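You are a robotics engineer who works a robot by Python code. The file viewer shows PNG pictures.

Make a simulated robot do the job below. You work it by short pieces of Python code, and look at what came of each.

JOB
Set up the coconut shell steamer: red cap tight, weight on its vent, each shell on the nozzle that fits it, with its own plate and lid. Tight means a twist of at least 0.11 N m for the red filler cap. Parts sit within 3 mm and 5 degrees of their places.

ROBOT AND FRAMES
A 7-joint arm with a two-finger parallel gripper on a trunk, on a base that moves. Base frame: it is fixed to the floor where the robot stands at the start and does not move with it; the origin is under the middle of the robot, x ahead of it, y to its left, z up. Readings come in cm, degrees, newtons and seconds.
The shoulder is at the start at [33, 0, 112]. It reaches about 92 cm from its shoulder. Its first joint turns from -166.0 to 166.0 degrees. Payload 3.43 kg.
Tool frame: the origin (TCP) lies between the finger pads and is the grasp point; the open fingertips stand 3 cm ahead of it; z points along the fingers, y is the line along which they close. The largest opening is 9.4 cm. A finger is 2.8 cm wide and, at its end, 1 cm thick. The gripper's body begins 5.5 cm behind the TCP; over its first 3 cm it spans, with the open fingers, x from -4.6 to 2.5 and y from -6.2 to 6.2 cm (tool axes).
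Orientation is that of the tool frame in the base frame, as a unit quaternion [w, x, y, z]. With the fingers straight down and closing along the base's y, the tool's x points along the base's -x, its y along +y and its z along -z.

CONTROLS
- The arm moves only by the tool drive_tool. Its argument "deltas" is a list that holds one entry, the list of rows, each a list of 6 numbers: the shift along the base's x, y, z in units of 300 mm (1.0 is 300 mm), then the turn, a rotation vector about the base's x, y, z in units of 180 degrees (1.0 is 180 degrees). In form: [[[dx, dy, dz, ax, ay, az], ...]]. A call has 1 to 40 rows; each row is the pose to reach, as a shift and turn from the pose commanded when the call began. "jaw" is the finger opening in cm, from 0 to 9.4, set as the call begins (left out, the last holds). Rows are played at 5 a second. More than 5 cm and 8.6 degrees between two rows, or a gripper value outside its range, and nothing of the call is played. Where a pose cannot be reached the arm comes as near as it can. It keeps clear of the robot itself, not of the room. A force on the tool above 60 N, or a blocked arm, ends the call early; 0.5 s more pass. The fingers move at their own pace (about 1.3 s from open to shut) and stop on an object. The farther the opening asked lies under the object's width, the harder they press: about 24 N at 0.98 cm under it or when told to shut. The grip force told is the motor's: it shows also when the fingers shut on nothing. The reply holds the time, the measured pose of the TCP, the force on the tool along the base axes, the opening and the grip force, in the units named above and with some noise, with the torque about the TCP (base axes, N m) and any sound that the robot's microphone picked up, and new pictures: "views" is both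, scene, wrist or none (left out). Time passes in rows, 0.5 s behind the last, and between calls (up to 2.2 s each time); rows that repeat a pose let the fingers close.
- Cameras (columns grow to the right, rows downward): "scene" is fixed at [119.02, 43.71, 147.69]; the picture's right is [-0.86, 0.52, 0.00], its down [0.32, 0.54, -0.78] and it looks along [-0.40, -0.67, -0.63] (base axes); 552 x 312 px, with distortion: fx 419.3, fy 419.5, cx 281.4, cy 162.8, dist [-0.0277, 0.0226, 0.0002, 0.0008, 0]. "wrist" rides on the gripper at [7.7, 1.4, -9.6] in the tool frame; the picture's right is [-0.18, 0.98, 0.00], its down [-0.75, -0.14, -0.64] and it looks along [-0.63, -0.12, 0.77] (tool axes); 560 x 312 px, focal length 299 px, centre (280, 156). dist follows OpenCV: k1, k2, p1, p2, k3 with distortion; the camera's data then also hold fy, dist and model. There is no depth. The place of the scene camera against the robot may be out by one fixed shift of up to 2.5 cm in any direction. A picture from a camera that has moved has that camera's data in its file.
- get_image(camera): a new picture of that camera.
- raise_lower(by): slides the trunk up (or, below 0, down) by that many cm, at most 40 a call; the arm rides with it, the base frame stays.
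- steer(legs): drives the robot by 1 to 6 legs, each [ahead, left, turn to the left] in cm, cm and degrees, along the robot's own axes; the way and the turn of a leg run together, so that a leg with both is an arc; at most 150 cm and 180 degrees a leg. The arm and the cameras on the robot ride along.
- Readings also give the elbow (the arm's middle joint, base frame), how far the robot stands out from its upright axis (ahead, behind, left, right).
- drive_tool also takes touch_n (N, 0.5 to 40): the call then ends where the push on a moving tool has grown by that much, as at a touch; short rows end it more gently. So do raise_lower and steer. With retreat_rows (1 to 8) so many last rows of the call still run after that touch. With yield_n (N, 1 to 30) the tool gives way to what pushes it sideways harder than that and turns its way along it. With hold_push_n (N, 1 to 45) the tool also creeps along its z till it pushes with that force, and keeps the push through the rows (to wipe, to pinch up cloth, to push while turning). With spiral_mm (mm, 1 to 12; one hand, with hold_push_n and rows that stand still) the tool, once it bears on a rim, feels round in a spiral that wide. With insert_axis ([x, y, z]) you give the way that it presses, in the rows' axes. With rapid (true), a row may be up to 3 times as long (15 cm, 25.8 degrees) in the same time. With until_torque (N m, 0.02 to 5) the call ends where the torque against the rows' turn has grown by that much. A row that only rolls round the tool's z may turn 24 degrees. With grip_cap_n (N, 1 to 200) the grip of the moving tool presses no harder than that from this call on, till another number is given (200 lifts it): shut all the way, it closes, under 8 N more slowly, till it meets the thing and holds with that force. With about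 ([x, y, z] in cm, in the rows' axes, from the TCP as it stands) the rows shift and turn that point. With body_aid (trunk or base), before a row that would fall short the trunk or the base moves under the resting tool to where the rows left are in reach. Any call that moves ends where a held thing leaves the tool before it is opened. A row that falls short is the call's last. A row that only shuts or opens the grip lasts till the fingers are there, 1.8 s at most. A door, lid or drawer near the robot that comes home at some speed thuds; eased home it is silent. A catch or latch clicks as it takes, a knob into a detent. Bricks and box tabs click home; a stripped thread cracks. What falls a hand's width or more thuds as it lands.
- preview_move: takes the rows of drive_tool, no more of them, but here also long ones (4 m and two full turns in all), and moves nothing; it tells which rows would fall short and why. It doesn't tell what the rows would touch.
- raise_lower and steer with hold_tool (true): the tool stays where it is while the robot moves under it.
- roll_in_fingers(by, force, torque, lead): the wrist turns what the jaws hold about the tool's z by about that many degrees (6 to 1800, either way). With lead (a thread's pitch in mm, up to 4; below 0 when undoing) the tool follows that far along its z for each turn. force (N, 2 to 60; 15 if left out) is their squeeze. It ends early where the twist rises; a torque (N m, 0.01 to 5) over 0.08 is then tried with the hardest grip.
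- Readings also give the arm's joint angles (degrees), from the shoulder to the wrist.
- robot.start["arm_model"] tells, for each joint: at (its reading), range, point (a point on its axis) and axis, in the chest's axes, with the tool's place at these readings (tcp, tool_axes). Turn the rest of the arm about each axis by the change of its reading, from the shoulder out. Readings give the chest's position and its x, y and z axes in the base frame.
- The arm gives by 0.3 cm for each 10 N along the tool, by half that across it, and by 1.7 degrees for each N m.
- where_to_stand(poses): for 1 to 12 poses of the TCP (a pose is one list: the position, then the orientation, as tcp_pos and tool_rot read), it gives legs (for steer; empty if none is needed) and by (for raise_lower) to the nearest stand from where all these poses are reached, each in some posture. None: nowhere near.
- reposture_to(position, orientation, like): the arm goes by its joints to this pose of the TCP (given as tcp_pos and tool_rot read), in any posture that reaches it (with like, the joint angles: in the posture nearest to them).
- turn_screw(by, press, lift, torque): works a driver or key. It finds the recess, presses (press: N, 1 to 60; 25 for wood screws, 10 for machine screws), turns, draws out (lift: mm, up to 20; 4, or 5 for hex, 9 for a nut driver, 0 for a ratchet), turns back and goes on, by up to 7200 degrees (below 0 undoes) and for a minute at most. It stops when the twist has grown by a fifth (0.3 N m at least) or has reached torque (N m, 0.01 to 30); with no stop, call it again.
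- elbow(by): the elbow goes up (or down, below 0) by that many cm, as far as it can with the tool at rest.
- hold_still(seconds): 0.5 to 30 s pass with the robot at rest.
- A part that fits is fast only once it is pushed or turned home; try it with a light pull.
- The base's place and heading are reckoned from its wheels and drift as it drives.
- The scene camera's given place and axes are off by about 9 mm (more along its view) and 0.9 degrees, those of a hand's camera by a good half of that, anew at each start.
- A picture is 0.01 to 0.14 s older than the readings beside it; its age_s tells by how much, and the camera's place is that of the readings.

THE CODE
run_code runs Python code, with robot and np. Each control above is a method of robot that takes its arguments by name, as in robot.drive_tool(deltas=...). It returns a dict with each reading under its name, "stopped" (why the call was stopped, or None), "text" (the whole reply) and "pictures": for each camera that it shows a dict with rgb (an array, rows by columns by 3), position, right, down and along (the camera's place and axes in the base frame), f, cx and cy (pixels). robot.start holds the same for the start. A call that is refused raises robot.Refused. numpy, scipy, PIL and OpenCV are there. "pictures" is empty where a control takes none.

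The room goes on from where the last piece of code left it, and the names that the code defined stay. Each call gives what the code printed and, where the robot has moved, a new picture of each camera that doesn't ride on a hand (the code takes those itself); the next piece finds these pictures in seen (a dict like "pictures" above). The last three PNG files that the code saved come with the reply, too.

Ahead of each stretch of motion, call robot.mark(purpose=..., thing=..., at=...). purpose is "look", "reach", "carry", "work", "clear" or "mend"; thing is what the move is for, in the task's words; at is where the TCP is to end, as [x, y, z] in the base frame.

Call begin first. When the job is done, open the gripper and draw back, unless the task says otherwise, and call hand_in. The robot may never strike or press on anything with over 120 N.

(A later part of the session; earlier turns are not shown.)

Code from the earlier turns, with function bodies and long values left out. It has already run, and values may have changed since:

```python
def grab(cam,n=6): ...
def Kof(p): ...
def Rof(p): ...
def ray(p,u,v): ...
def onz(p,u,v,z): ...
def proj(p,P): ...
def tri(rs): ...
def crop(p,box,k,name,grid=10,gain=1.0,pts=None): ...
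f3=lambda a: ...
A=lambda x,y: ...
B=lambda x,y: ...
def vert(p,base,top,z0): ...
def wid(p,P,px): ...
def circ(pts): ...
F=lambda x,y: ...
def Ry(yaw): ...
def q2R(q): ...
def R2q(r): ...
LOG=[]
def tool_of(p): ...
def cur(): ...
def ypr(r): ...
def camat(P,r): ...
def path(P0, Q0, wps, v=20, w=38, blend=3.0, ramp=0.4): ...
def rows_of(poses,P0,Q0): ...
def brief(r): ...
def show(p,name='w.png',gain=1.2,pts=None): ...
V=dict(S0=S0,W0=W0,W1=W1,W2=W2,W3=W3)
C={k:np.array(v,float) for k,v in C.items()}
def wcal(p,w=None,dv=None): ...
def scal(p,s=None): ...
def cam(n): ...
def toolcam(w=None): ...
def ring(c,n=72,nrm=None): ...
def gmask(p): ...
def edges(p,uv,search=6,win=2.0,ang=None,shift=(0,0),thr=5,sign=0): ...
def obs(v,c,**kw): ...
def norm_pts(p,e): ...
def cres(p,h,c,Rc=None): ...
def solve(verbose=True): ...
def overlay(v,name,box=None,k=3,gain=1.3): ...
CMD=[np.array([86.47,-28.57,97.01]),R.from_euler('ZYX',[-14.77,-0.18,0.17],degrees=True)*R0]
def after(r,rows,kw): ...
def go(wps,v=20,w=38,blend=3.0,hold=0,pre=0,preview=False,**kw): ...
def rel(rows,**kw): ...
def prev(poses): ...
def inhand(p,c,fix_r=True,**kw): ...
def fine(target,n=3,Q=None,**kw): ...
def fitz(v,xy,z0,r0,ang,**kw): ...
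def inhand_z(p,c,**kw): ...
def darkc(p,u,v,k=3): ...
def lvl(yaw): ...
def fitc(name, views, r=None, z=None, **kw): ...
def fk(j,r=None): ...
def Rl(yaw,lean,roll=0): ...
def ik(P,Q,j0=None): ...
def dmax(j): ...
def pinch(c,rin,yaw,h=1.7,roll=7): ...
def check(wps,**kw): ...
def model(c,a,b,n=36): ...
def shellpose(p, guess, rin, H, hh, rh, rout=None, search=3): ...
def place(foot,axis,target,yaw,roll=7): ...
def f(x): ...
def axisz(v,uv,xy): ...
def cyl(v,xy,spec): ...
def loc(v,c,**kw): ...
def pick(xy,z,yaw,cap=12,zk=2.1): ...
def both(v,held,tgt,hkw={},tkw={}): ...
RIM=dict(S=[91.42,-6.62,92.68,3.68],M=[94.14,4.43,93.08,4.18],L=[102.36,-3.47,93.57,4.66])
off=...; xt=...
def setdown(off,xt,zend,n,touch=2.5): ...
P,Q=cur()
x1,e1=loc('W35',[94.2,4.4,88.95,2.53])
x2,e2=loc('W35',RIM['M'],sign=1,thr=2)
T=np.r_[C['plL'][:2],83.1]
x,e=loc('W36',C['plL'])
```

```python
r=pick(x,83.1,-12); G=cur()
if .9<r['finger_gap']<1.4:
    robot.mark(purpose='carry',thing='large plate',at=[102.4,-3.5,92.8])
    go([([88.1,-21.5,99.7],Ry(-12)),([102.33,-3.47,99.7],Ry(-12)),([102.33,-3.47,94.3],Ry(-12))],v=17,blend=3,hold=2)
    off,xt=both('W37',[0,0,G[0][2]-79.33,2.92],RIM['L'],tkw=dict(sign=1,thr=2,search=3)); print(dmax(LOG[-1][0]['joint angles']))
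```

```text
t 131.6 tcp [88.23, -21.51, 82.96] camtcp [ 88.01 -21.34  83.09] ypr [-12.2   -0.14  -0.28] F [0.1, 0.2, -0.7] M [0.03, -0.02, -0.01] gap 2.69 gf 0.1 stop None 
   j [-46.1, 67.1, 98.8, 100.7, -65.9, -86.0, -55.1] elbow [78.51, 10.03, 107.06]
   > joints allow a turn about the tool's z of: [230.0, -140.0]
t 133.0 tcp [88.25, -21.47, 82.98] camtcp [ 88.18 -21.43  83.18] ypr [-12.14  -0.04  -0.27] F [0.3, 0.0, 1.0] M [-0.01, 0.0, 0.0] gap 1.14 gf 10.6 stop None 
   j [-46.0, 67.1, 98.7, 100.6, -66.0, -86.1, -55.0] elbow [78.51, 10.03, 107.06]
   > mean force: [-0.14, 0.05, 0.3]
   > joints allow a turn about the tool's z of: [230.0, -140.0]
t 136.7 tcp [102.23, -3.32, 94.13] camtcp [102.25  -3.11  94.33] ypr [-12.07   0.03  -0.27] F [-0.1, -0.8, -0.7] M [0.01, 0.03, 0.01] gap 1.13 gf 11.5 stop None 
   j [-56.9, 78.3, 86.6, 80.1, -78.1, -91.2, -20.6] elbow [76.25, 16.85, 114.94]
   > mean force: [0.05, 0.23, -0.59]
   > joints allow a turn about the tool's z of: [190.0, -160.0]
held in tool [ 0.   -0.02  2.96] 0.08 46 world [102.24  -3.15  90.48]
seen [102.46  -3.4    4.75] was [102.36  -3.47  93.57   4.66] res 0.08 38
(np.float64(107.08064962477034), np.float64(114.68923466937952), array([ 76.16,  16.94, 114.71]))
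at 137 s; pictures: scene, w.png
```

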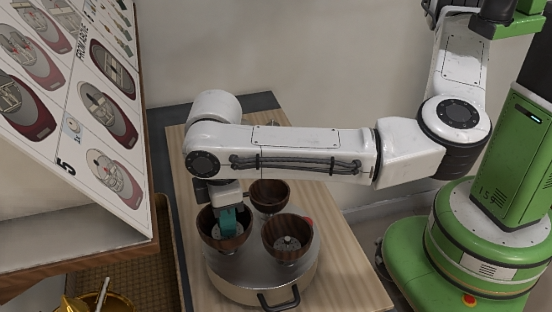

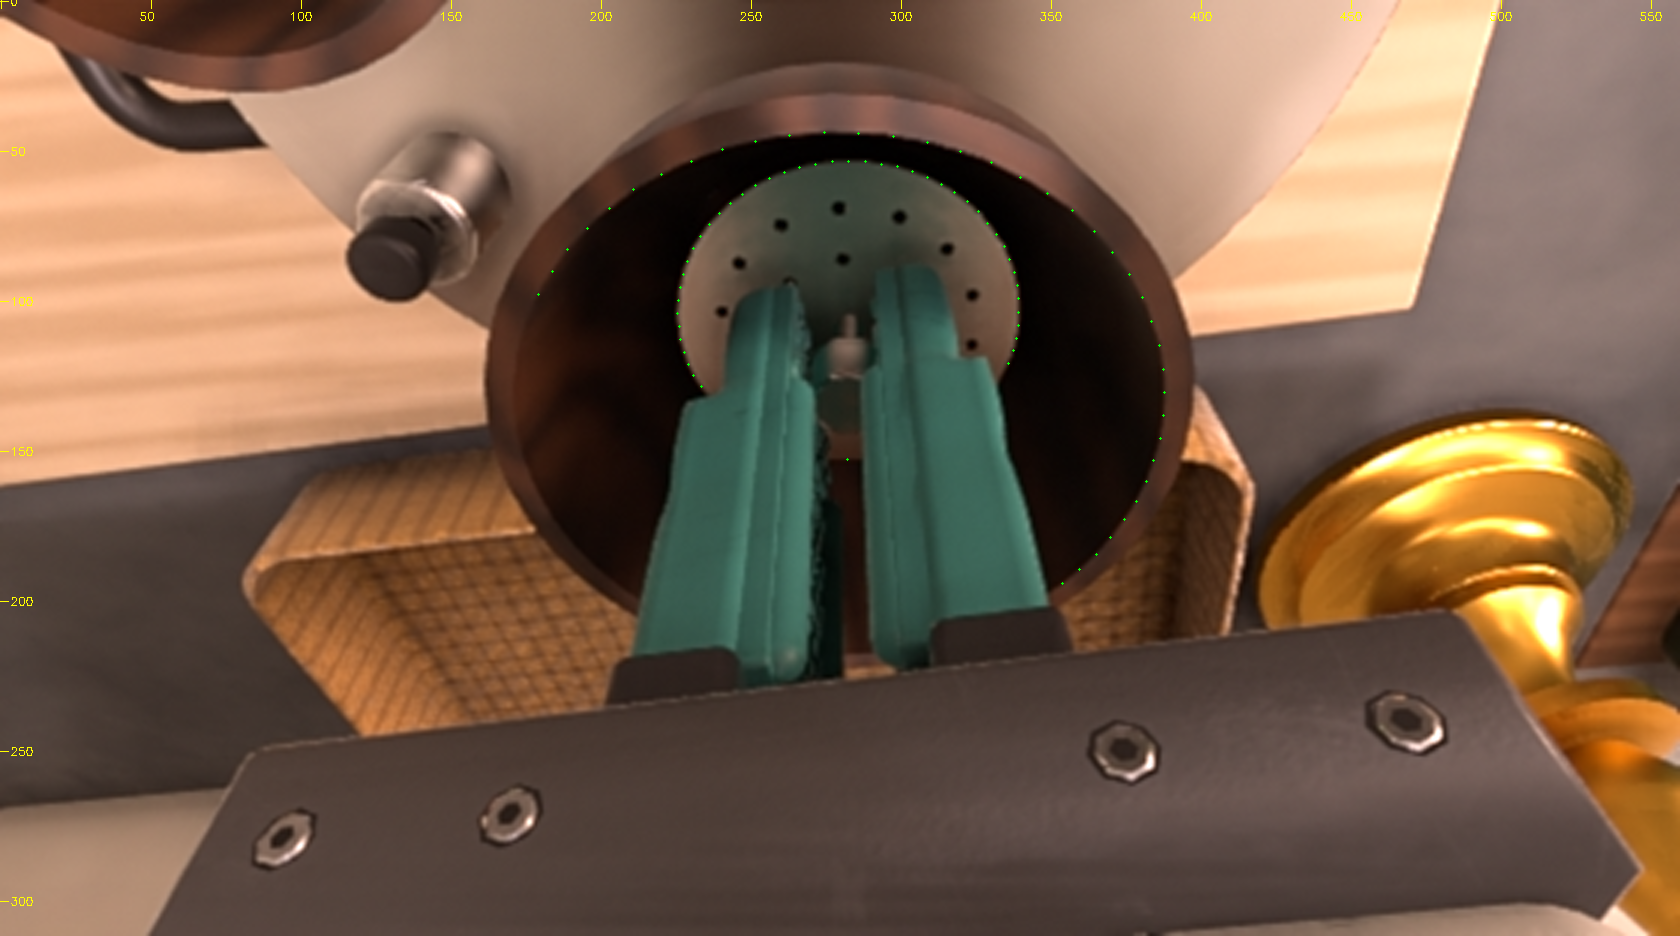

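```python
r=setdown(off,np.array([102.41,-3.35]),88.5,7)
P,Q=cur()
if r['stopped'] and (P+Q.apply(off))[2]<89.2:
    robot.mark(purpose='clear',thing='large plate',at=[101.5,-4,99.3])
    go([([P[0],P[1],98.2],Ry(-12)),([P[0]-.8,P[1]-.6,99.3],Ry(-12))],pre=3,jaw=2.2,v=16,blend=1.5)
V['W38']=grab('wrist',8)
x1,e1=loc('W38',[102.4,-3.4,88.95,2.93]);x2,e2=loc('W38',RIM['L'],sign=1,thr=2)
crop(V['W38'],(180,0,420,190),6,'w.png',gain=2,pts=np.r_[e1,e2,cyl('W38',x1[:2],[(91.15,.6)])])
```

```text
t 138.8 tcp [102.51, -3.47, 92.81] camtcp [102.62  -3.43  92.98] ypr [-12.09   0.12  -0.18] F [0.9, 0.6, -1.5] M [0.03, 0.02, -0.03] gap 1.13 gf 12.0 stop stopped in row 8: the force on the tool changed by as much as was asked; the commanded pose now lies on the row's line, as far along as the tool got 
   j [-56.3, 77.0, 87.0, 79.1, -76.9, -90.4, -20.3] elbow [76.13, 16.78, 114.05]
   > joints allow a turn about the tool's z of: [190.0, -160.0]
   > stopped in row 8: the force on the tool changed by as much as was asked; the commanded pose now lies on the row's line, as far along as the tool got
part at [102.6   -3.45  89.13]
t 141.4 tcp [101.71, -4.25, 99.12] camtcp [101.57  -4.09  99.24] ypr [-12.12   0.02  -0.29] F [0.6, 0.0, 0.9] M [-0.05, 0.01, 0.02] gap 2.16 gf 0.1 stop None 
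   j [-56.6, 81.9, 83.6, 82.9, -81.3, -95.1, -23.3] elbow [76.32, 16.98, 117.24]
   > joints allow a turn about the tool's z of: [50.0, -150.0]
seen [102.41  -3.49   2.97] was [102.4   -3.4   88.95   2.93] res 0.1 62
seen [102.35  -3.38   4.71] was [102.36  -3.47  93.57   4.66] res 0.11 45
at 141 s; pictures: scene, w.png
```

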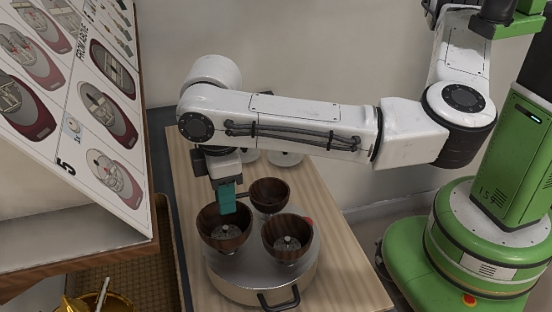

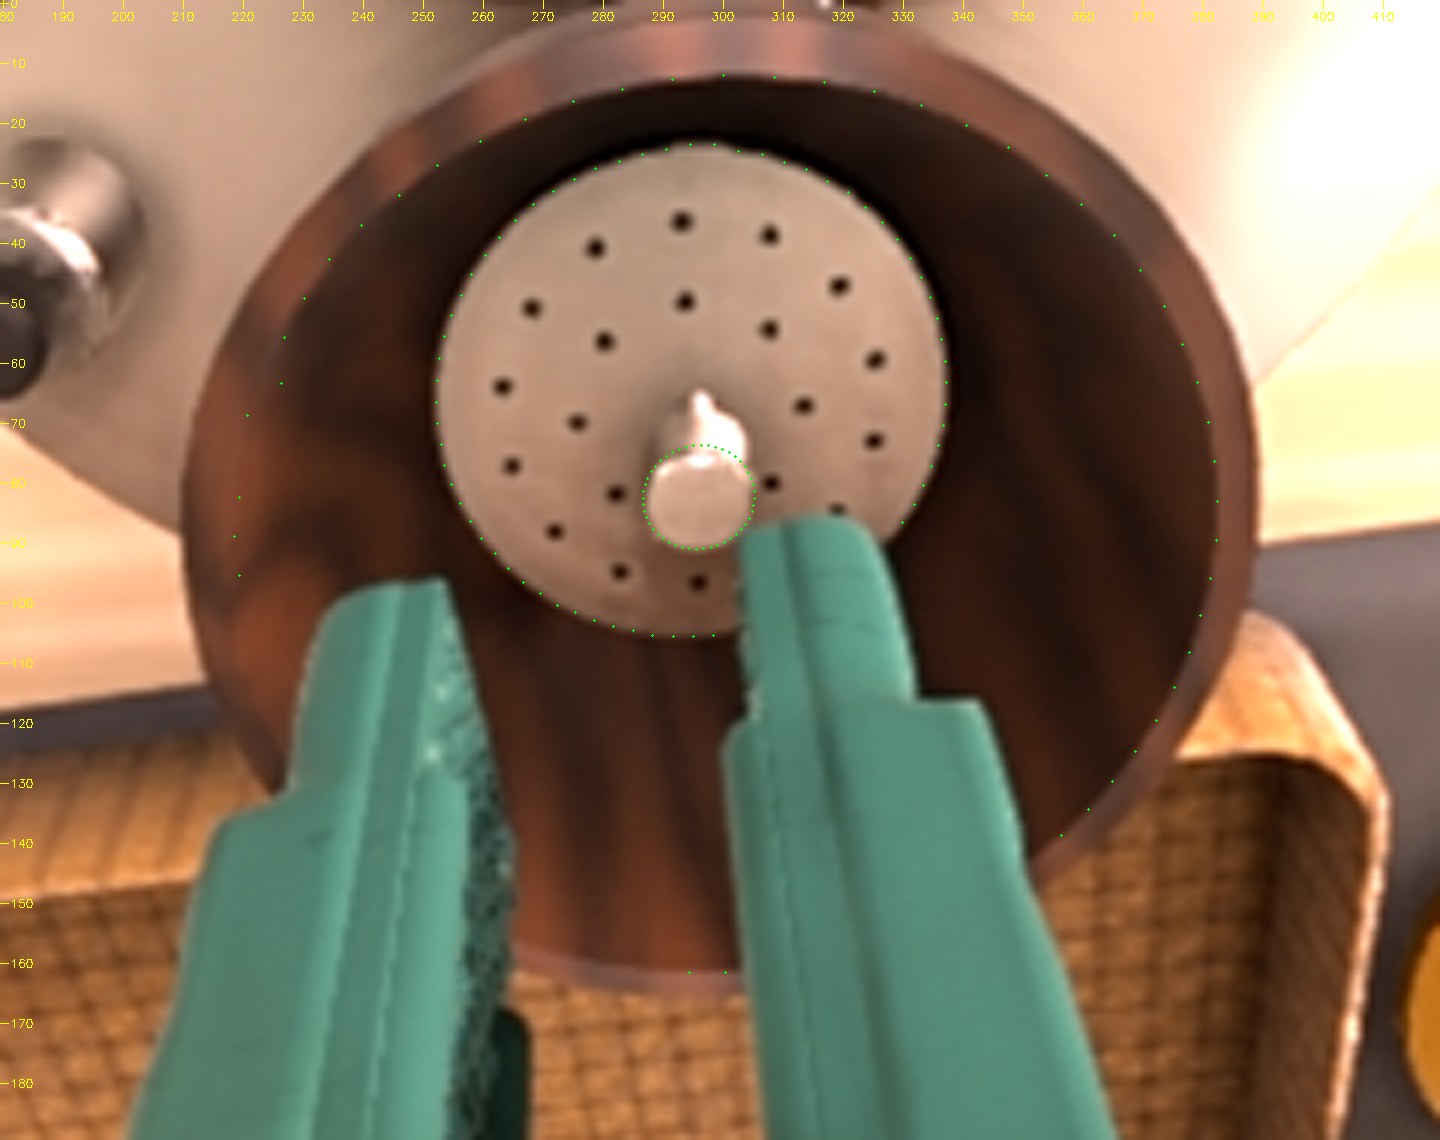

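```python
T=np.r_[C['plS'][:2],83.1]
robot.mark(purpose='reach',thing='small plate',at=T.round(1).tolist())
wps=[([91,-17,99],Ry(-15)),(T+[0,0,9],Ry(-25)),(T+[0,0,3],Ry(-25))]
check(wps+[(T,Ry(-25))])
go(wps,blend=3,hold=2,jaw=2.7)
V['W39']=grab('wrist',8); x,e=loc('W39',C['plS']); show(V['W39'],pts=e)
```

```text
[[106.9 106.3 105.4 104.4 103.2 102.  100.7  99.3  97.7  96.1  94.3  92.6  90.7  89.4  88.6  88.4  88.4  88.4]
 [119.8 119.7 119.7 119.6 119.5 119.1 118.4 117.6 116.8 116.1 115.3 114.6 113.8 113.  111.  107.4 104.5 103.6]
 [ 99.3  99.2  99.2  99.1  99.   98.6  97.9  97.1  96.3  95.6  94.8  94.1  93.3  92.5  90.5  86.9  84.   83.1]
 [117.3 117.  116.6 116.3 115.9 115.5 114.8 114.1 113.4 112.8 112.1 111.5 110.9 110.4 109.3 107.5 106.2 105.8]]
t 145.3 tcp [69.76, -43.02, 85.95] camtcp [ 69.74 -42.95  86.07] ypr [-24.86   0.01   0.13] F [0.1, 1.3, -0.1] M [0.0, -0.01, -0.02] gap 2.72 gf 0.0 stop None 
   j [-7.2, 66.6, 94.2, 103.8, -66.3, -91.9, -82.3] elbow [82.2, -12.5, 107.32]
   > mean force: [0.23, -0.21, -0.41]
   > joints allow a turn about the tool's z of: [260.0, -100.0]
seen [ 69.98 -42.92   2.12] was [ 69.93 -42.95  79.29   2.14] res 0.18 61
at 145 s; pictures: scene, w.png
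```

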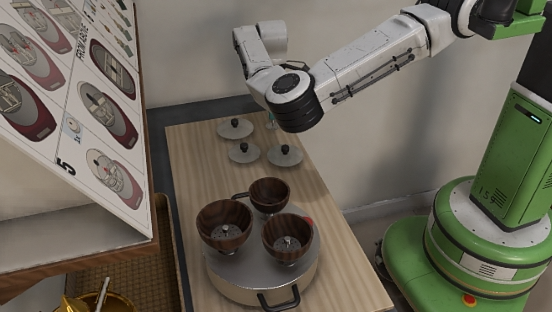

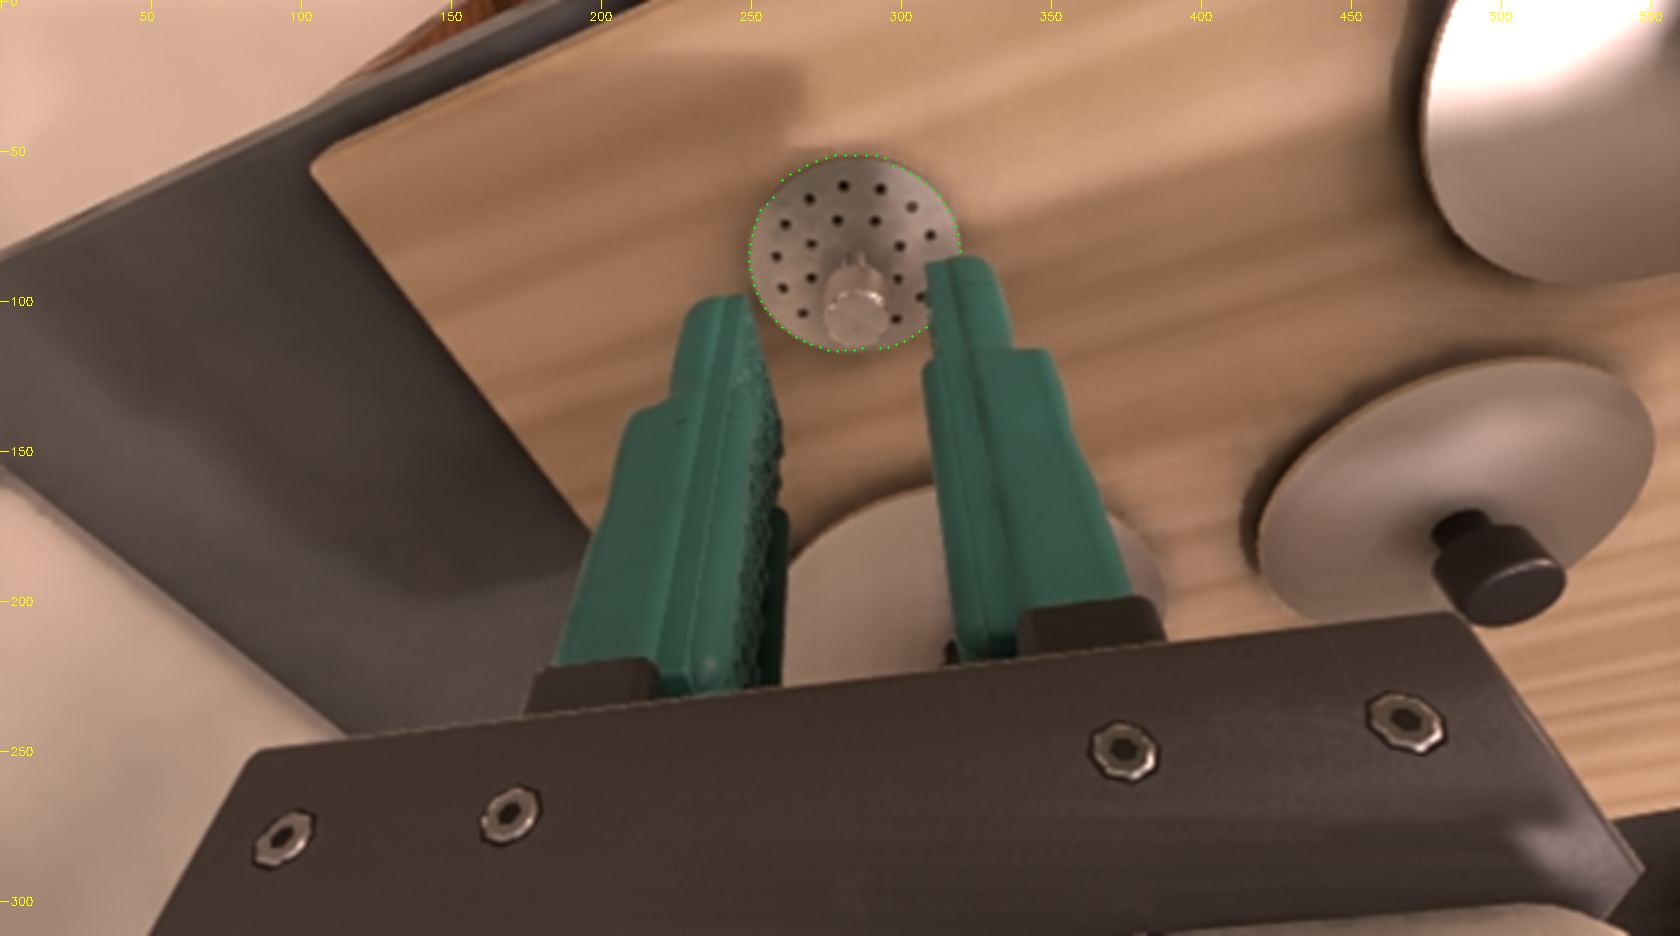

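```python
def pick(xy,z,yaw,cap=12):
    P,Q=cur(); CMD[0]=.6*P+.4*CMD[0]
    go([([xy[0],xy[1],z],Ry(yaw))],v=8)
    r=rel([[0,0,0]],jaw=0,grip_cap_n=cap); return r
r=pick(x,83.15,-25); G=cur()
if .9<r['finger_gap']<1.4:
    robot.mark(purpose='carry',thing='small plate',at=[91.4,-6.6,92.8])
    go([([70.1,-42.7,91],Ry(-25)),([86,-16,99],Ry(-15)),([91.42,-6.62,99],Ry(-12)),([91.42,-6.62,94.3],Ry(-12))],v=19,blend=3,hold=2)
    off,xt=both('W40',[0,0,G[0][2]-79.33,2.13],RIM['S'],tkw=dict(sign=1,thr=2,search=3))
```

```text
t 146.6 tcp [69.99, -42.95, 82.95] camtcp [ 69.99 -42.92  83.06] ypr [-24.93   0.11   0.09] F [0.9, 0.2, 0.4] M [0.01, -0.05, 0.0] gap 2.72 gf 0.0 stop None 
   j [-7.7, 64.1, 96.3, 101.4, -63.5, -89.5, -80.5] elbow [81.65, -12.13, 105.26]
   > joints allow a turn about the tool's z of: [260.0, -110.0]
t 147.9 tcp [70.07, -43.13, 82.99] camtcp [ 69.98 -42.99  83.01] ypr [-24.82   0.1    0.07] F [-0.6, 1.0, 0.4] M [-0.04, -0.02, -0.03] gap 1.11 gf 11.6 stop None 
   j [-7.7, 64.1, 96.3, 101.3, -63.5, -89.5, -80.3] elbow [81.65, -12.13, 105.26]
   > mean force: [-0.17, 0.26, 0.32]
   > joints allow a turn about the tool's z of: [260.0, -110.0]
t 151.8 tcp [91.3, -6.66, 94.25] camtcp [91.4  -6.66 94.24] ypr [-12.03  -0.14   0.18] F [0.5, 0.1, -0.5] M [0.03, -0.03, -0.02] gap 1.1 gf 10.2 stop None 
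   j [-65.0, 76.1, 89.4, 105.5, -76.5, -94.3, -38.0] elbow [72.24, 20.22, 113.21]
   > mean force: [-0.24, -0.02, -0.57]
   > joints allow a turn about the tool's z of: [110.0, -140.0]
held in tool [ 0.05 -0.01  2.13] 0.07 26 world [91.36 -6.65 90.56]
seen [91.43 -6.77  3.69] was [91.42 -6.62 92.68  3.68] res 0.09 49
at 152 s; pictures: scene, w.png
```

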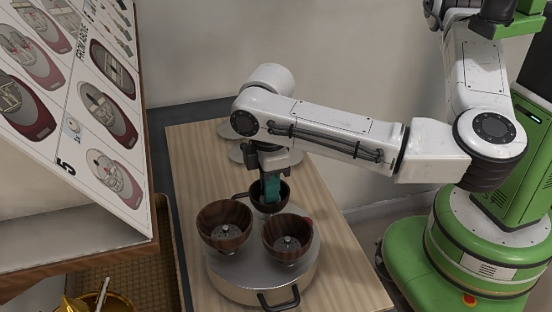

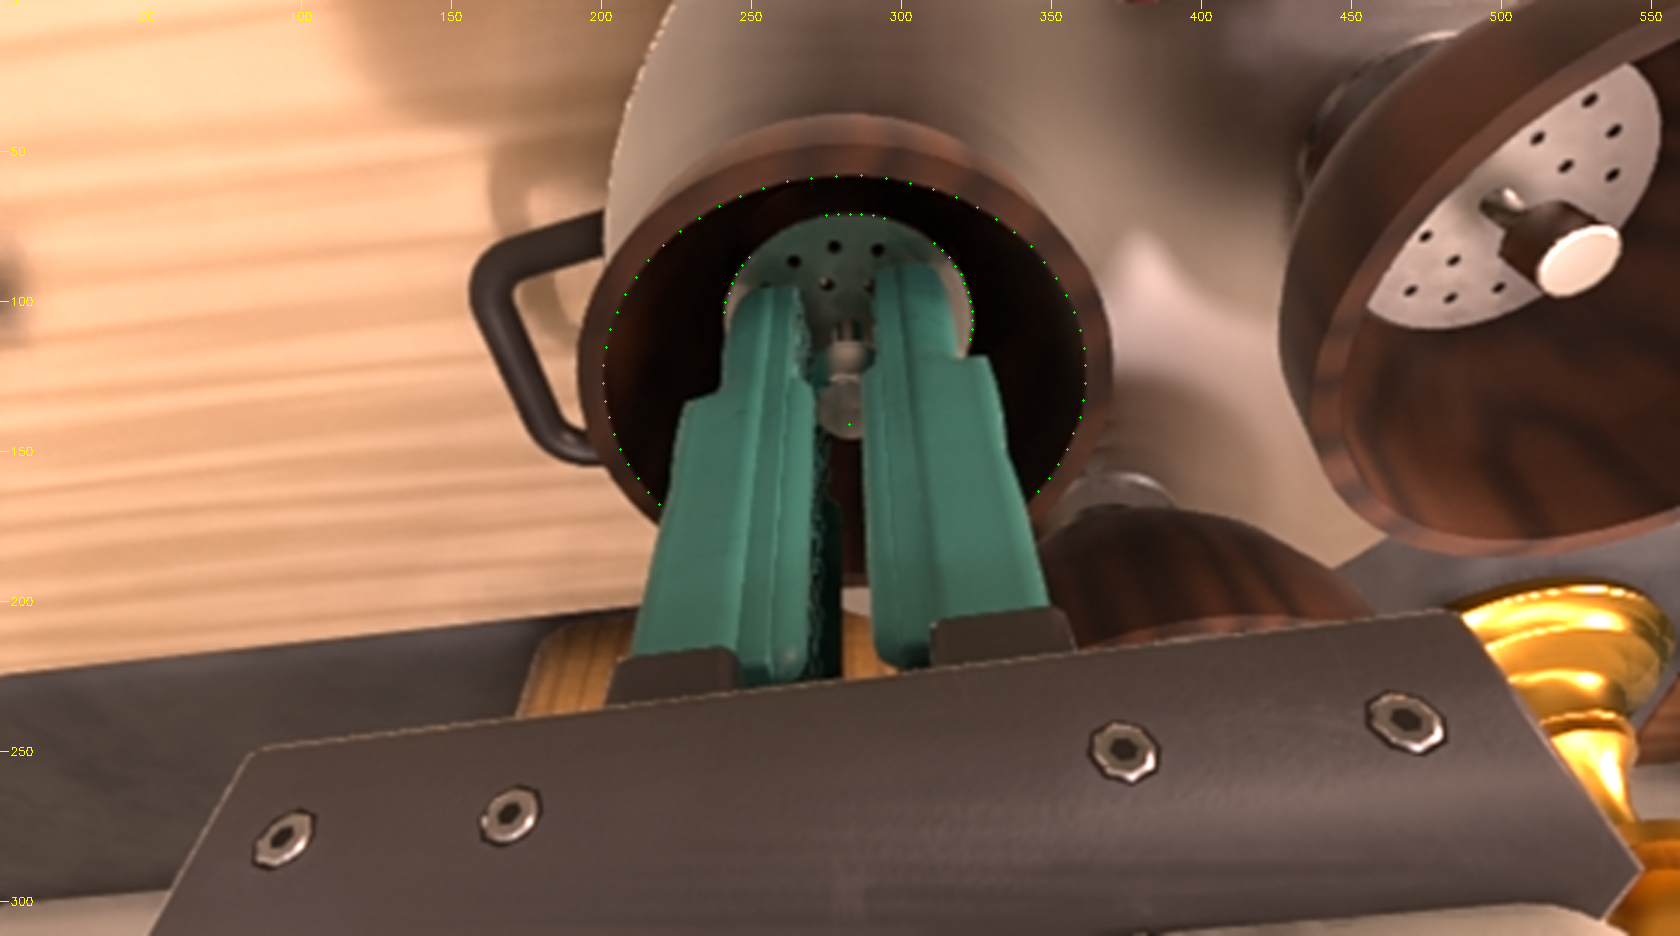

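```python
r=setdown(off,np.array([91.41,-6.73]),88.5,7)
P,Q=cur()
if r['stopped'] and (P+Q.apply(off))[2]<89.25:
    robot.mark(purpose='clear',thing='small plate',at=[91.2,-7.3,98.5])
    go([([P[0],P[1],97.4],Ry(-12)),([P[0]-.3,P[1]-.6,98.5],Ry(-12))],pre=3,jaw=1.9,v=16,blend=1.5)
V['W41']=grab('wrist',8)
x1,e1=loc('W41',[91.4,-6.7,88.95,2.13]);x2,e2=loc('W41',RIM['S'],sign=1,thr=2)
crop(V['W41'],(180,0,420,190),6,'w.png',gain=2,pts=np.r_[e1,e2,cyl('W41',x1[:2],[(91.15,.6)])])
```

```text
t 153.8 tcp [91.63, -6.67, 92.64] camtcp [91.55 -6.77 92.75] ypr [-12.04  -0.08   0.1 ] F [0.2, -1.3, 1.1] M [-0.01, -0.05, -0.02] gap 1.1 gf 10.7 stop stopped in row 8: the force on the tool changed by as much as was asked; the commanded pose now lies on the row's line, as far along as the tool got 
   j [-64.8, 75.4, 91.1, 104.6, -75.3, -92.6, -37.6] elbow [72.47, 20.31, 112.75]
   > joints allow a turn about the tool's z of: [130.0, -140.0]
   > stopped in row 8: the force on the tool changed by as much as was asked; the commanded pose now lies on the row's line, as far along as the tool got
part at [91.5  -6.77 89.06]
t 156.2 tcp [91.27, -7.47, 98.56] camtcp [91.13 -7.42 98.54] ypr [-12.01  -0.21   0.14] F [-0.9, -0.5, -0.3] M [0.03, -0.04, 0.0] gap 1.88 gf 0.0 stop None 
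   j [-63.5, 79.1, 85.4, 106.9, -80.5, -97.5, -40.3] elbow [73.28, 20.28, 115.3]
   > joints allow a turn about the tool's z of: [70.0, -130.0]
seen [91.42 -6.76  2.15] was [91.4  -6.7  88.95  2.13] res 0.07 64
seen [91.35 -6.69  3.67] was [91.42 -6.62 92.68  3.68] res 0.14 47
at 156 s; pictures: scene, w.png
```

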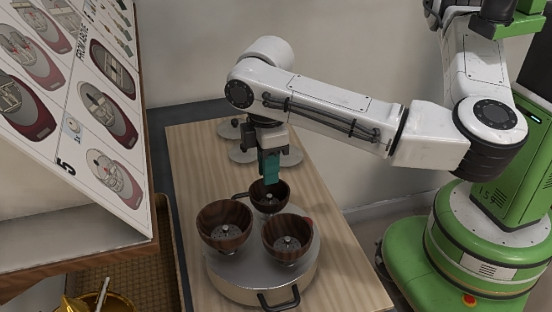

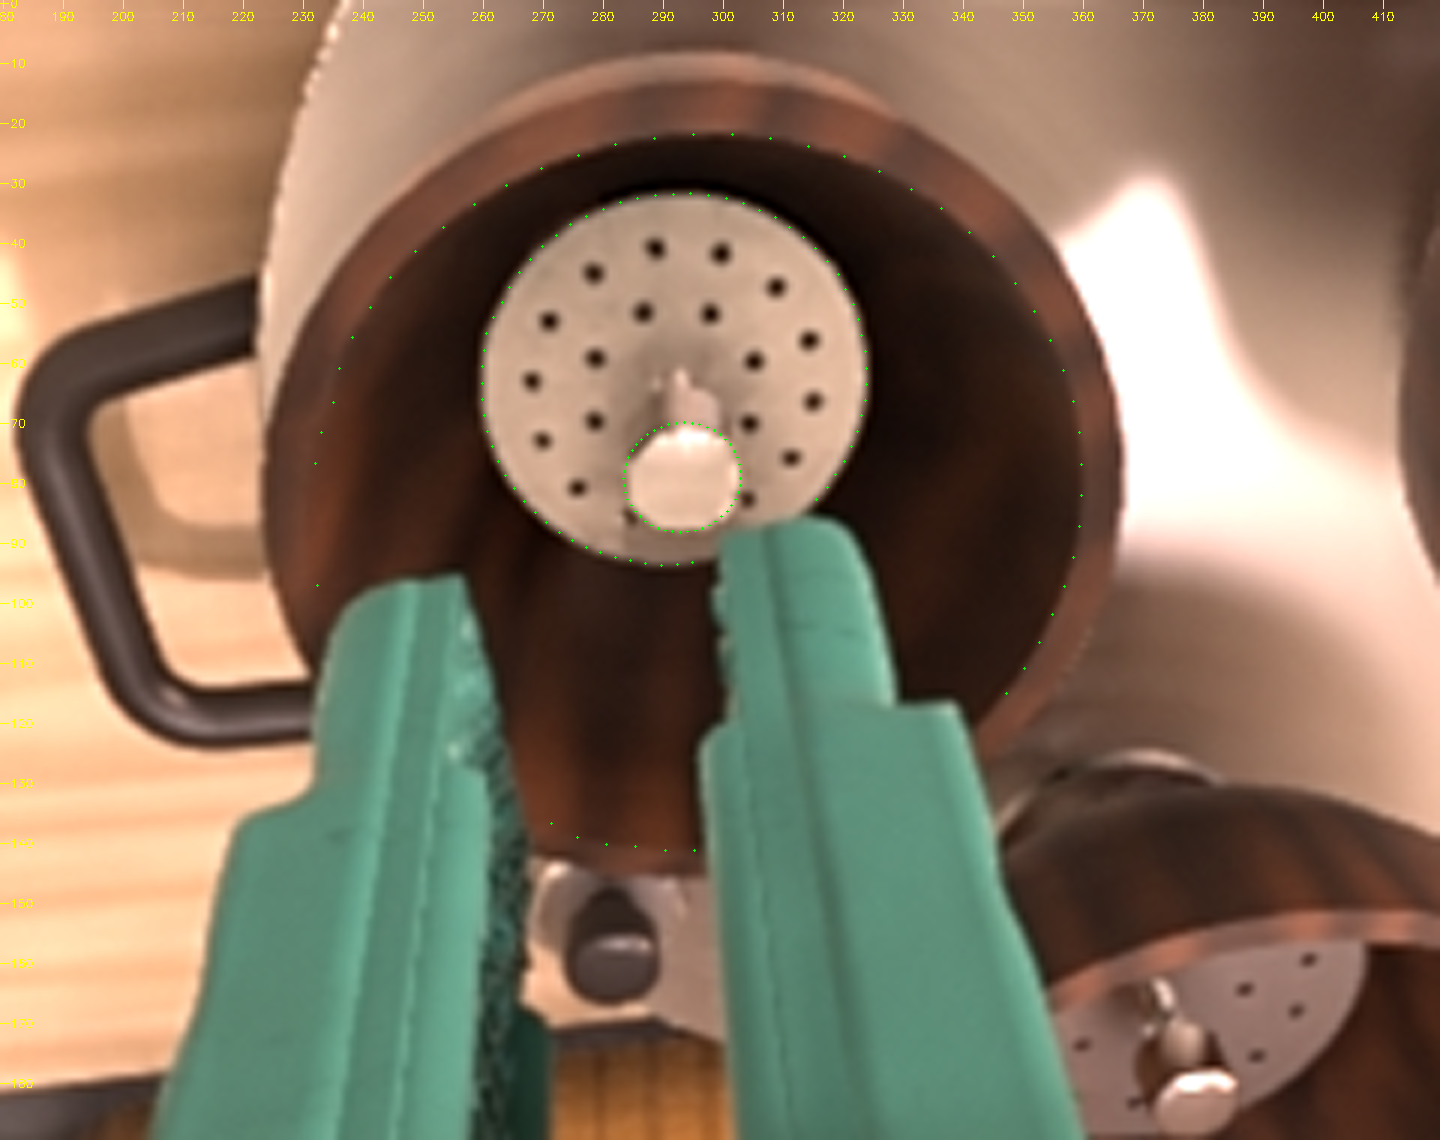

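```python
T=np.r_[C['lidL'][:2],84.2]
robot.mark(purpose='reach',thing='large lid',at=T.round(1).tolist())
wps=[([88.8,-16,98.3],Ry(-14)),(T+[0,0,8.5],Ry(-20)),(T+[0,0,3],Ry(-20))]
go(wps,blend=3,hold=2,jaw=3.6)
V['W42']=grab('wrist',8); x,e=loc('W42',C['lidL']); show(V['W42'],pts=np.r_[e,cyl('W42',x[:2],[(82.72,1.05)])])
```

```text
t 159.6 tcp [80.39, -46.71, 87.23] camtcp [ 80.26 -46.61  87.35] ypr [-19.7    0.11  -0.23] F [0.4, -0.3, 0.4] M [0.01, -0.01, 0.0] gap 3.6 gf 0.0 stop None 
   j [-5.2, 69.9, 88.8, 84.7, -70.0, -89.2, -69.8] elbow [83.05, -14.12, 109.35]
   > mean force: [0.02, -0.39, -0.37]
   > joints allow a turn about the tool's z of: [240.0, -120.0]
seen [ 80.36 -46.47   5.34] was [ 80.41 -46.54  80.     5.31] res 0.15 42
at 160 s; pictures: scene, w.png
```

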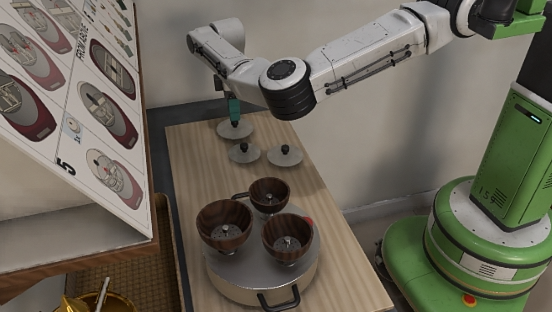

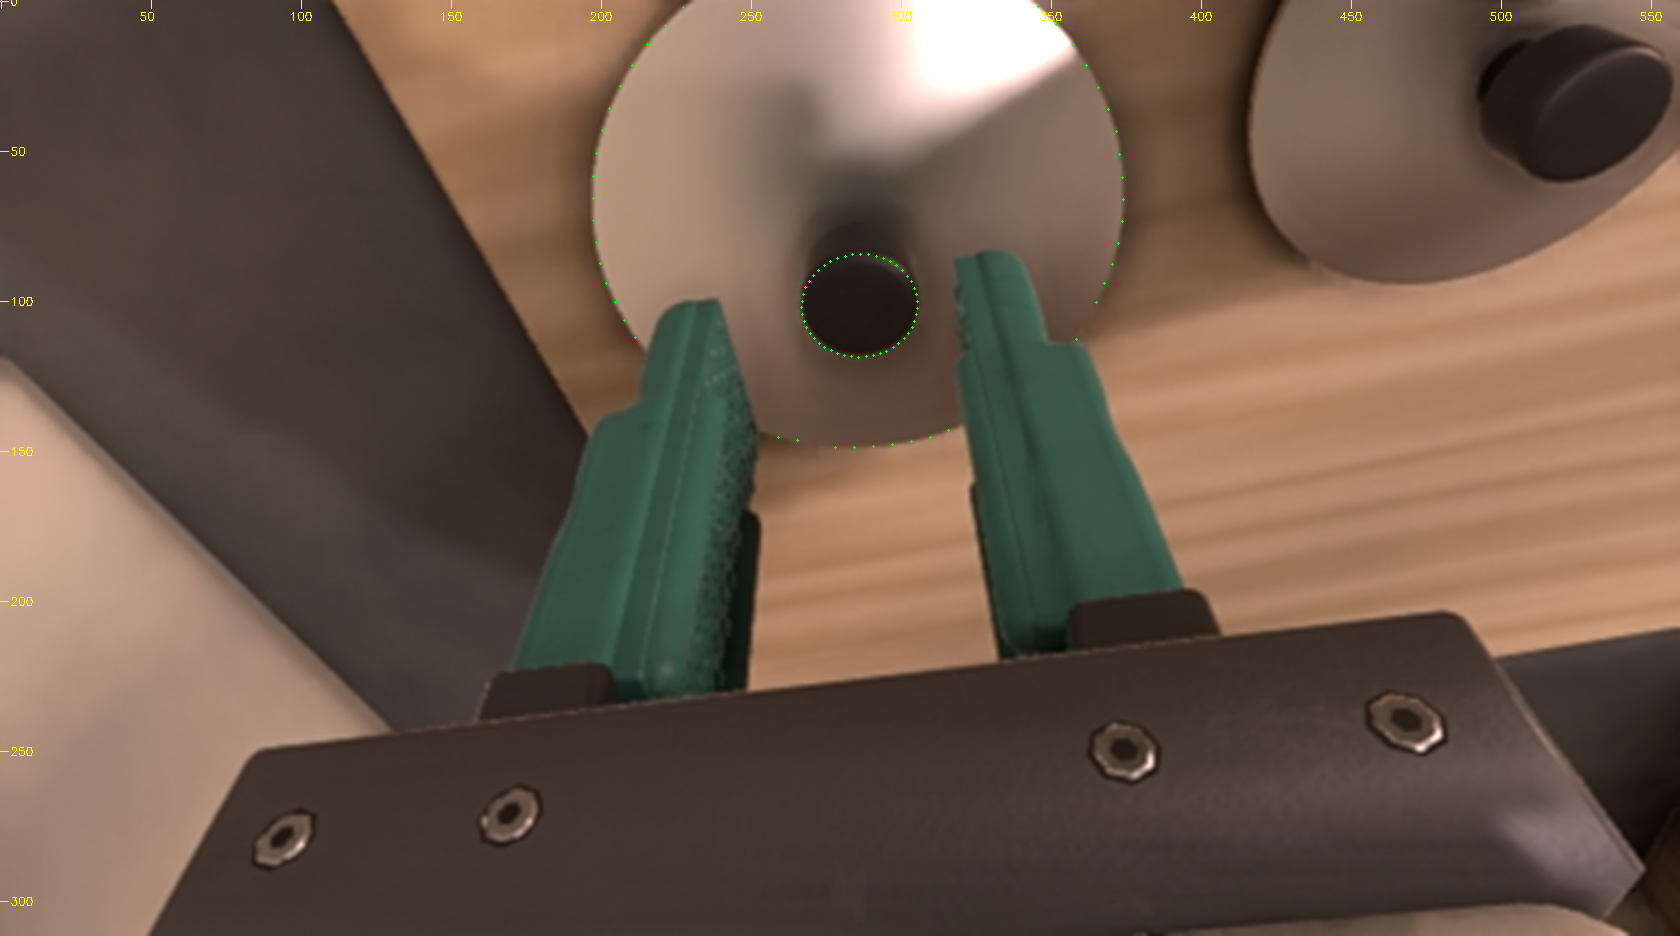

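```python
V['S42']=grab('scene',12); RS={}
for k in 'SML': RS[k],_=loc('S42',RIM[k],sign=1,thr=2,search=1.5,win=1.2)
r=pick(x,84.2,-20,cap=20); G=cur()
if 1.8<r['finger_gap']<2.3:
    robot.mark(purpose='carry',thing='large lid',at=[102.4,-3.45,97.9])
    go([([80.5,-46.3,92],Ry(-20)),([94.5,-19,102],Ry(-14)),([102.36,-3.45,102],Ry(-12)),([102.36,-3.45,99.8],Ry(-12))],v=19,blend=3,hold=3)
    V['W43']=grab('wrist',8); V['S43']=grab('scene',8); P,Q=cur()
    xh,m,e=inhand_z(V['W43'],[0,0,G[0][2]-80.0,5.32],search=4); off=np.r_[xh[:2],G[0][2]-80]; print(xh,m,'lid',P+Q.apply(off))
    show(V['W43'],pts=np.r_[e,cyl('W43',RIM['L'][:2],[(93.57,5.08)])]);crop(V['S43'],(180,160,300,280),8,'s.png',gain=1.4)
```

```text
seen [91.3  -6.99  3.81] was [91.42 -6.62 92.68  3.68] res 0.21 56
seen [94.02  4.35  4.2 ] was [94.14  4.43 93.08  4.18] res 0.17 48
seen [102.3   -3.85   4.76] was [102.36  -3.47  93.57   4.66] res 0.26 39
t 160.9 tcp [80.42, -46.51, 84.06] camtcp [ 80.24 -46.45  84.2 ] ypr [-19.84   0.07  -0.25] F [0.4, 0.1, 0.7] M [-0.02, 0.01, 0.04] gap 3.6 gf 0.1 stop None 
   j [-5.2, 67.8, 91.1, 82.9, -68.3, -86.2, -68.9] elbow [82.42, -13.5, 108.27]
   > joints allow a turn about the tool's z of: [240.0, -120.0]
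t 162.3 tcp [80.27, -46.5, 84.27] camtcp [ 80.25 -46.48  84.17] ypr [-19.79   0.28  -0.26] F [-1.5, -0.5, 1.6] M [-0.01, 0.05, -0.03] gap 2.07 gf 18.5 stop None 
   j [-5.3, 67.8, 91.0, 83.0, -68.3, -86.3, -68.9] elbow [82.59, -13.57, 108.06]
   > mean force: [0.14, 0.02, 0.35]
   > joints allow a turn about the tool's z of: [240.0, -120.0]
t 166.6 tcp [102.48, -3.51, 99.69] camtcp [102.37  -3.43  99.76] ypr [-11.88   0.01  -0.09] F [-0.1, 0.5, -0.6] M [0.01, 0.01, 0.0] gap 2.07 gf 18.7 stop None 
   j [-56.2, 81.1, 81.6, 81.0, -79.9, -96.7, -21.6] elbow [76.55, 16.92, 117.0]
   > mean force: [-0.09, 0.15, -0.91]
   > joints allow a turn about the tool's z of: [50.0, -150.0]
[-0.1   0.    5.32] 0.1748208134511426 lid [102.47  -3.45  95.59]
at 167 s; pictures: scene, w.png, s.png
```

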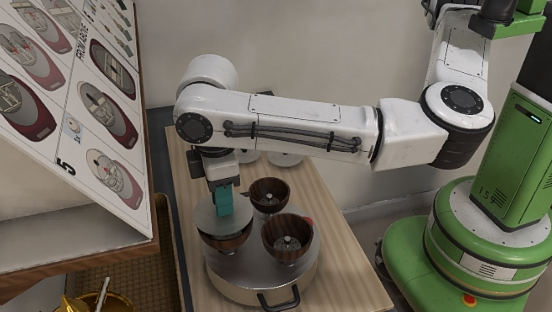

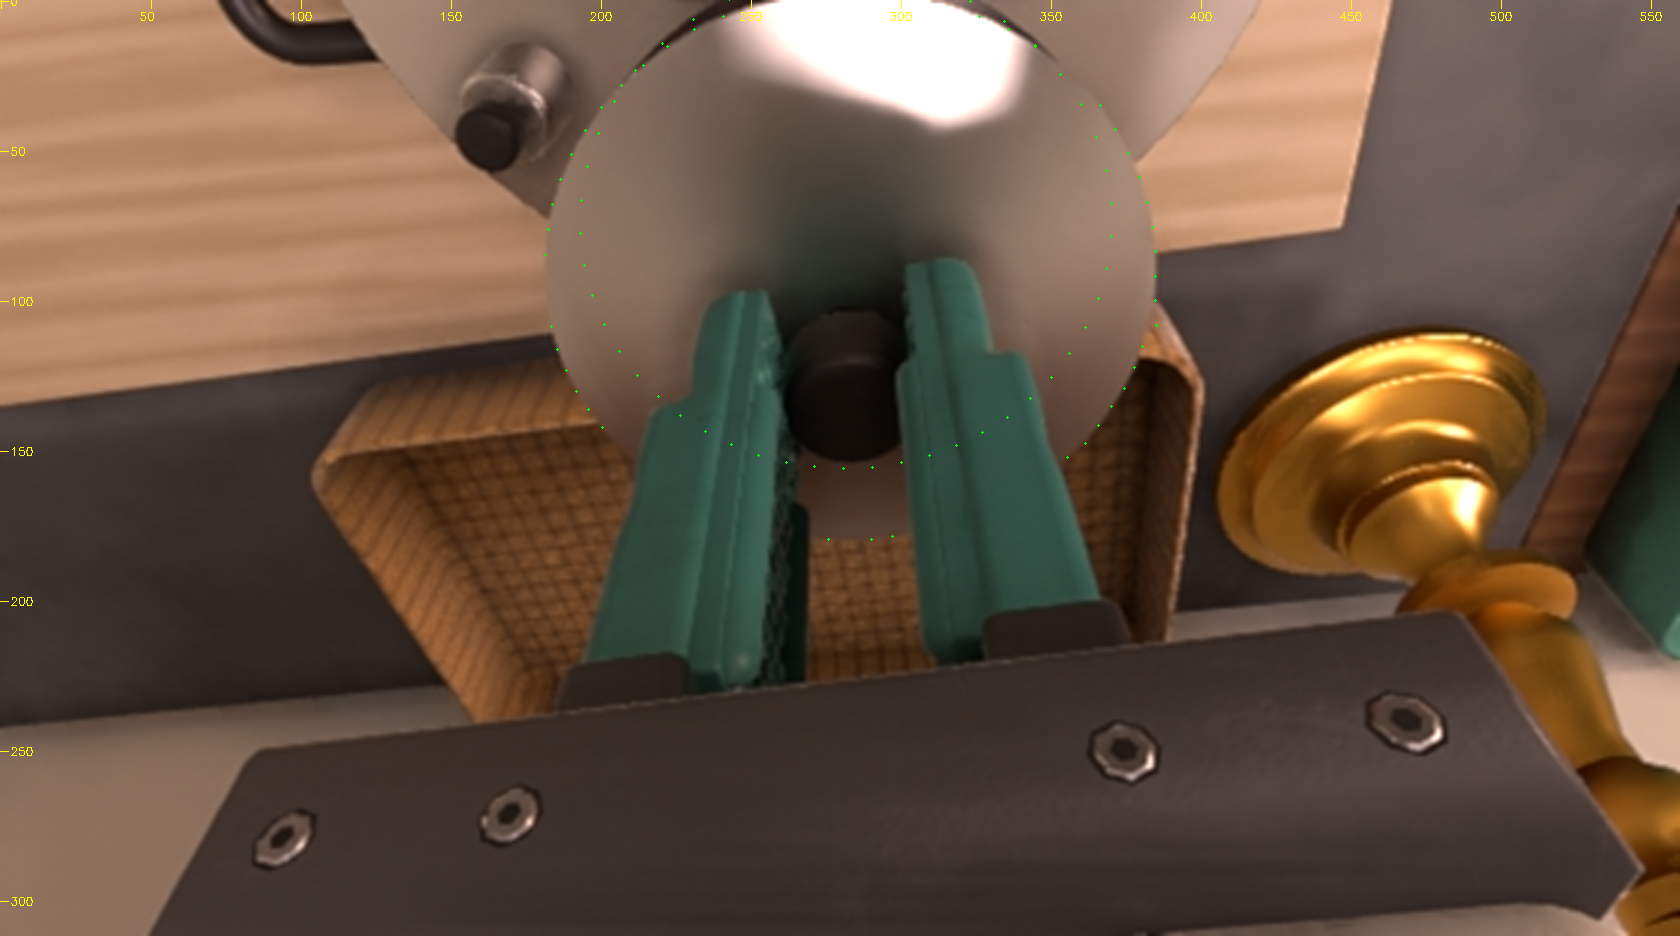

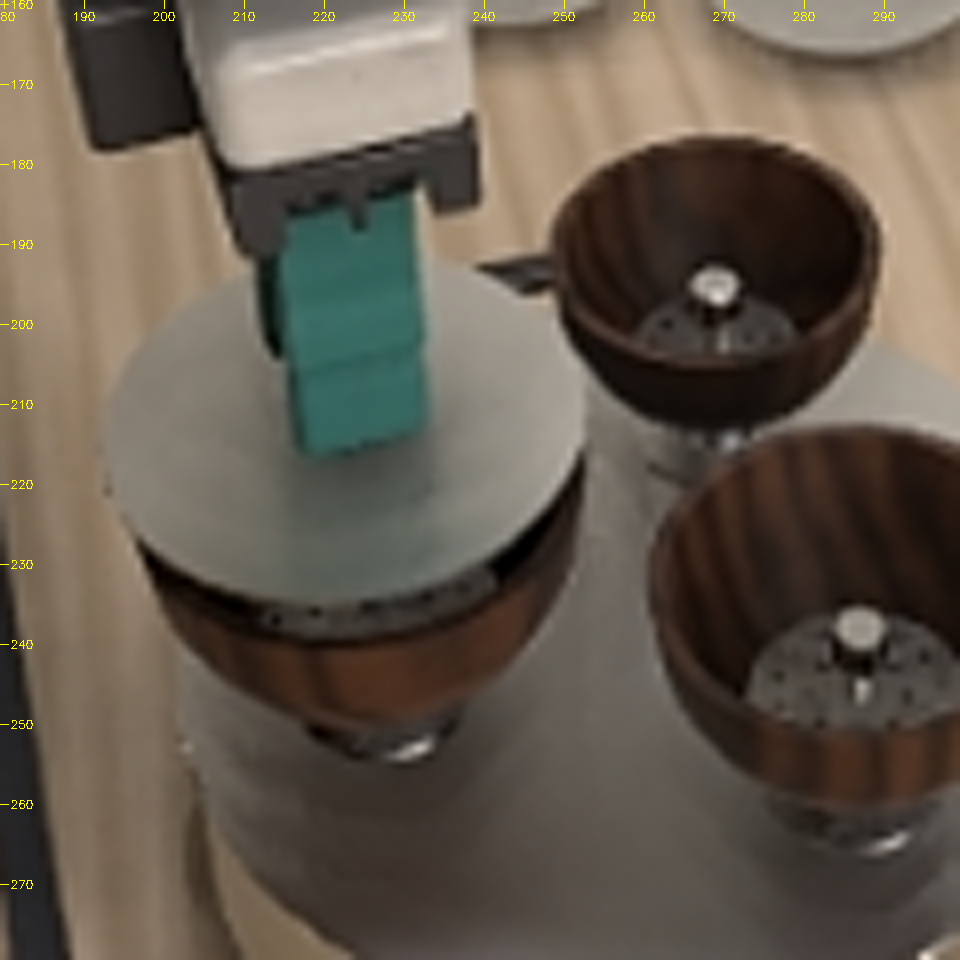

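```python
r=setdown(off,np.array([102.37,-3.43]),93.2,8,touch=4)
V['W44']=grab('wrist',6); V['S44']=grab('scene',8)
xh,m,e=inhand_z(V['W44'],[*off,5.32],search=4);print(xh)
show(V['W44']);crop(V['S44'],(180,160,300,280),8,'s.png',gain=1.4)
```

```text
t 168.9 tcp [102.32, -3.52, 97.99] camtcp [102.4   -3.41  98.09] ypr [-11.87   0.02  -0.18] F [0.0, -0.4, -1.1] M [0.03, -0.01, 0.02] gap 2.07 gf 18.2 stop stopped in row 9: the force on the tool changed by as much as was asked; the commanded pose now lies on the row's line, as far along as the tool got 
   j [-56.5, 80.1, 83.1, 81.0, -79.2, -95.2, -21.5] elbow [76.16, 16.96, 116.31]
   > joints allow a turn about the tool's z of: [110.0, -150.0]
   > stopped in row 9: the force on the tool changed by as much as was asked; the commanded pose now lies on the row's line, as far along as the tool got
part at [102.49  -3.44  93.92]
[-0.1  -0.    5.32]
at 169 s; pictures: scene, w.png, s.png
```

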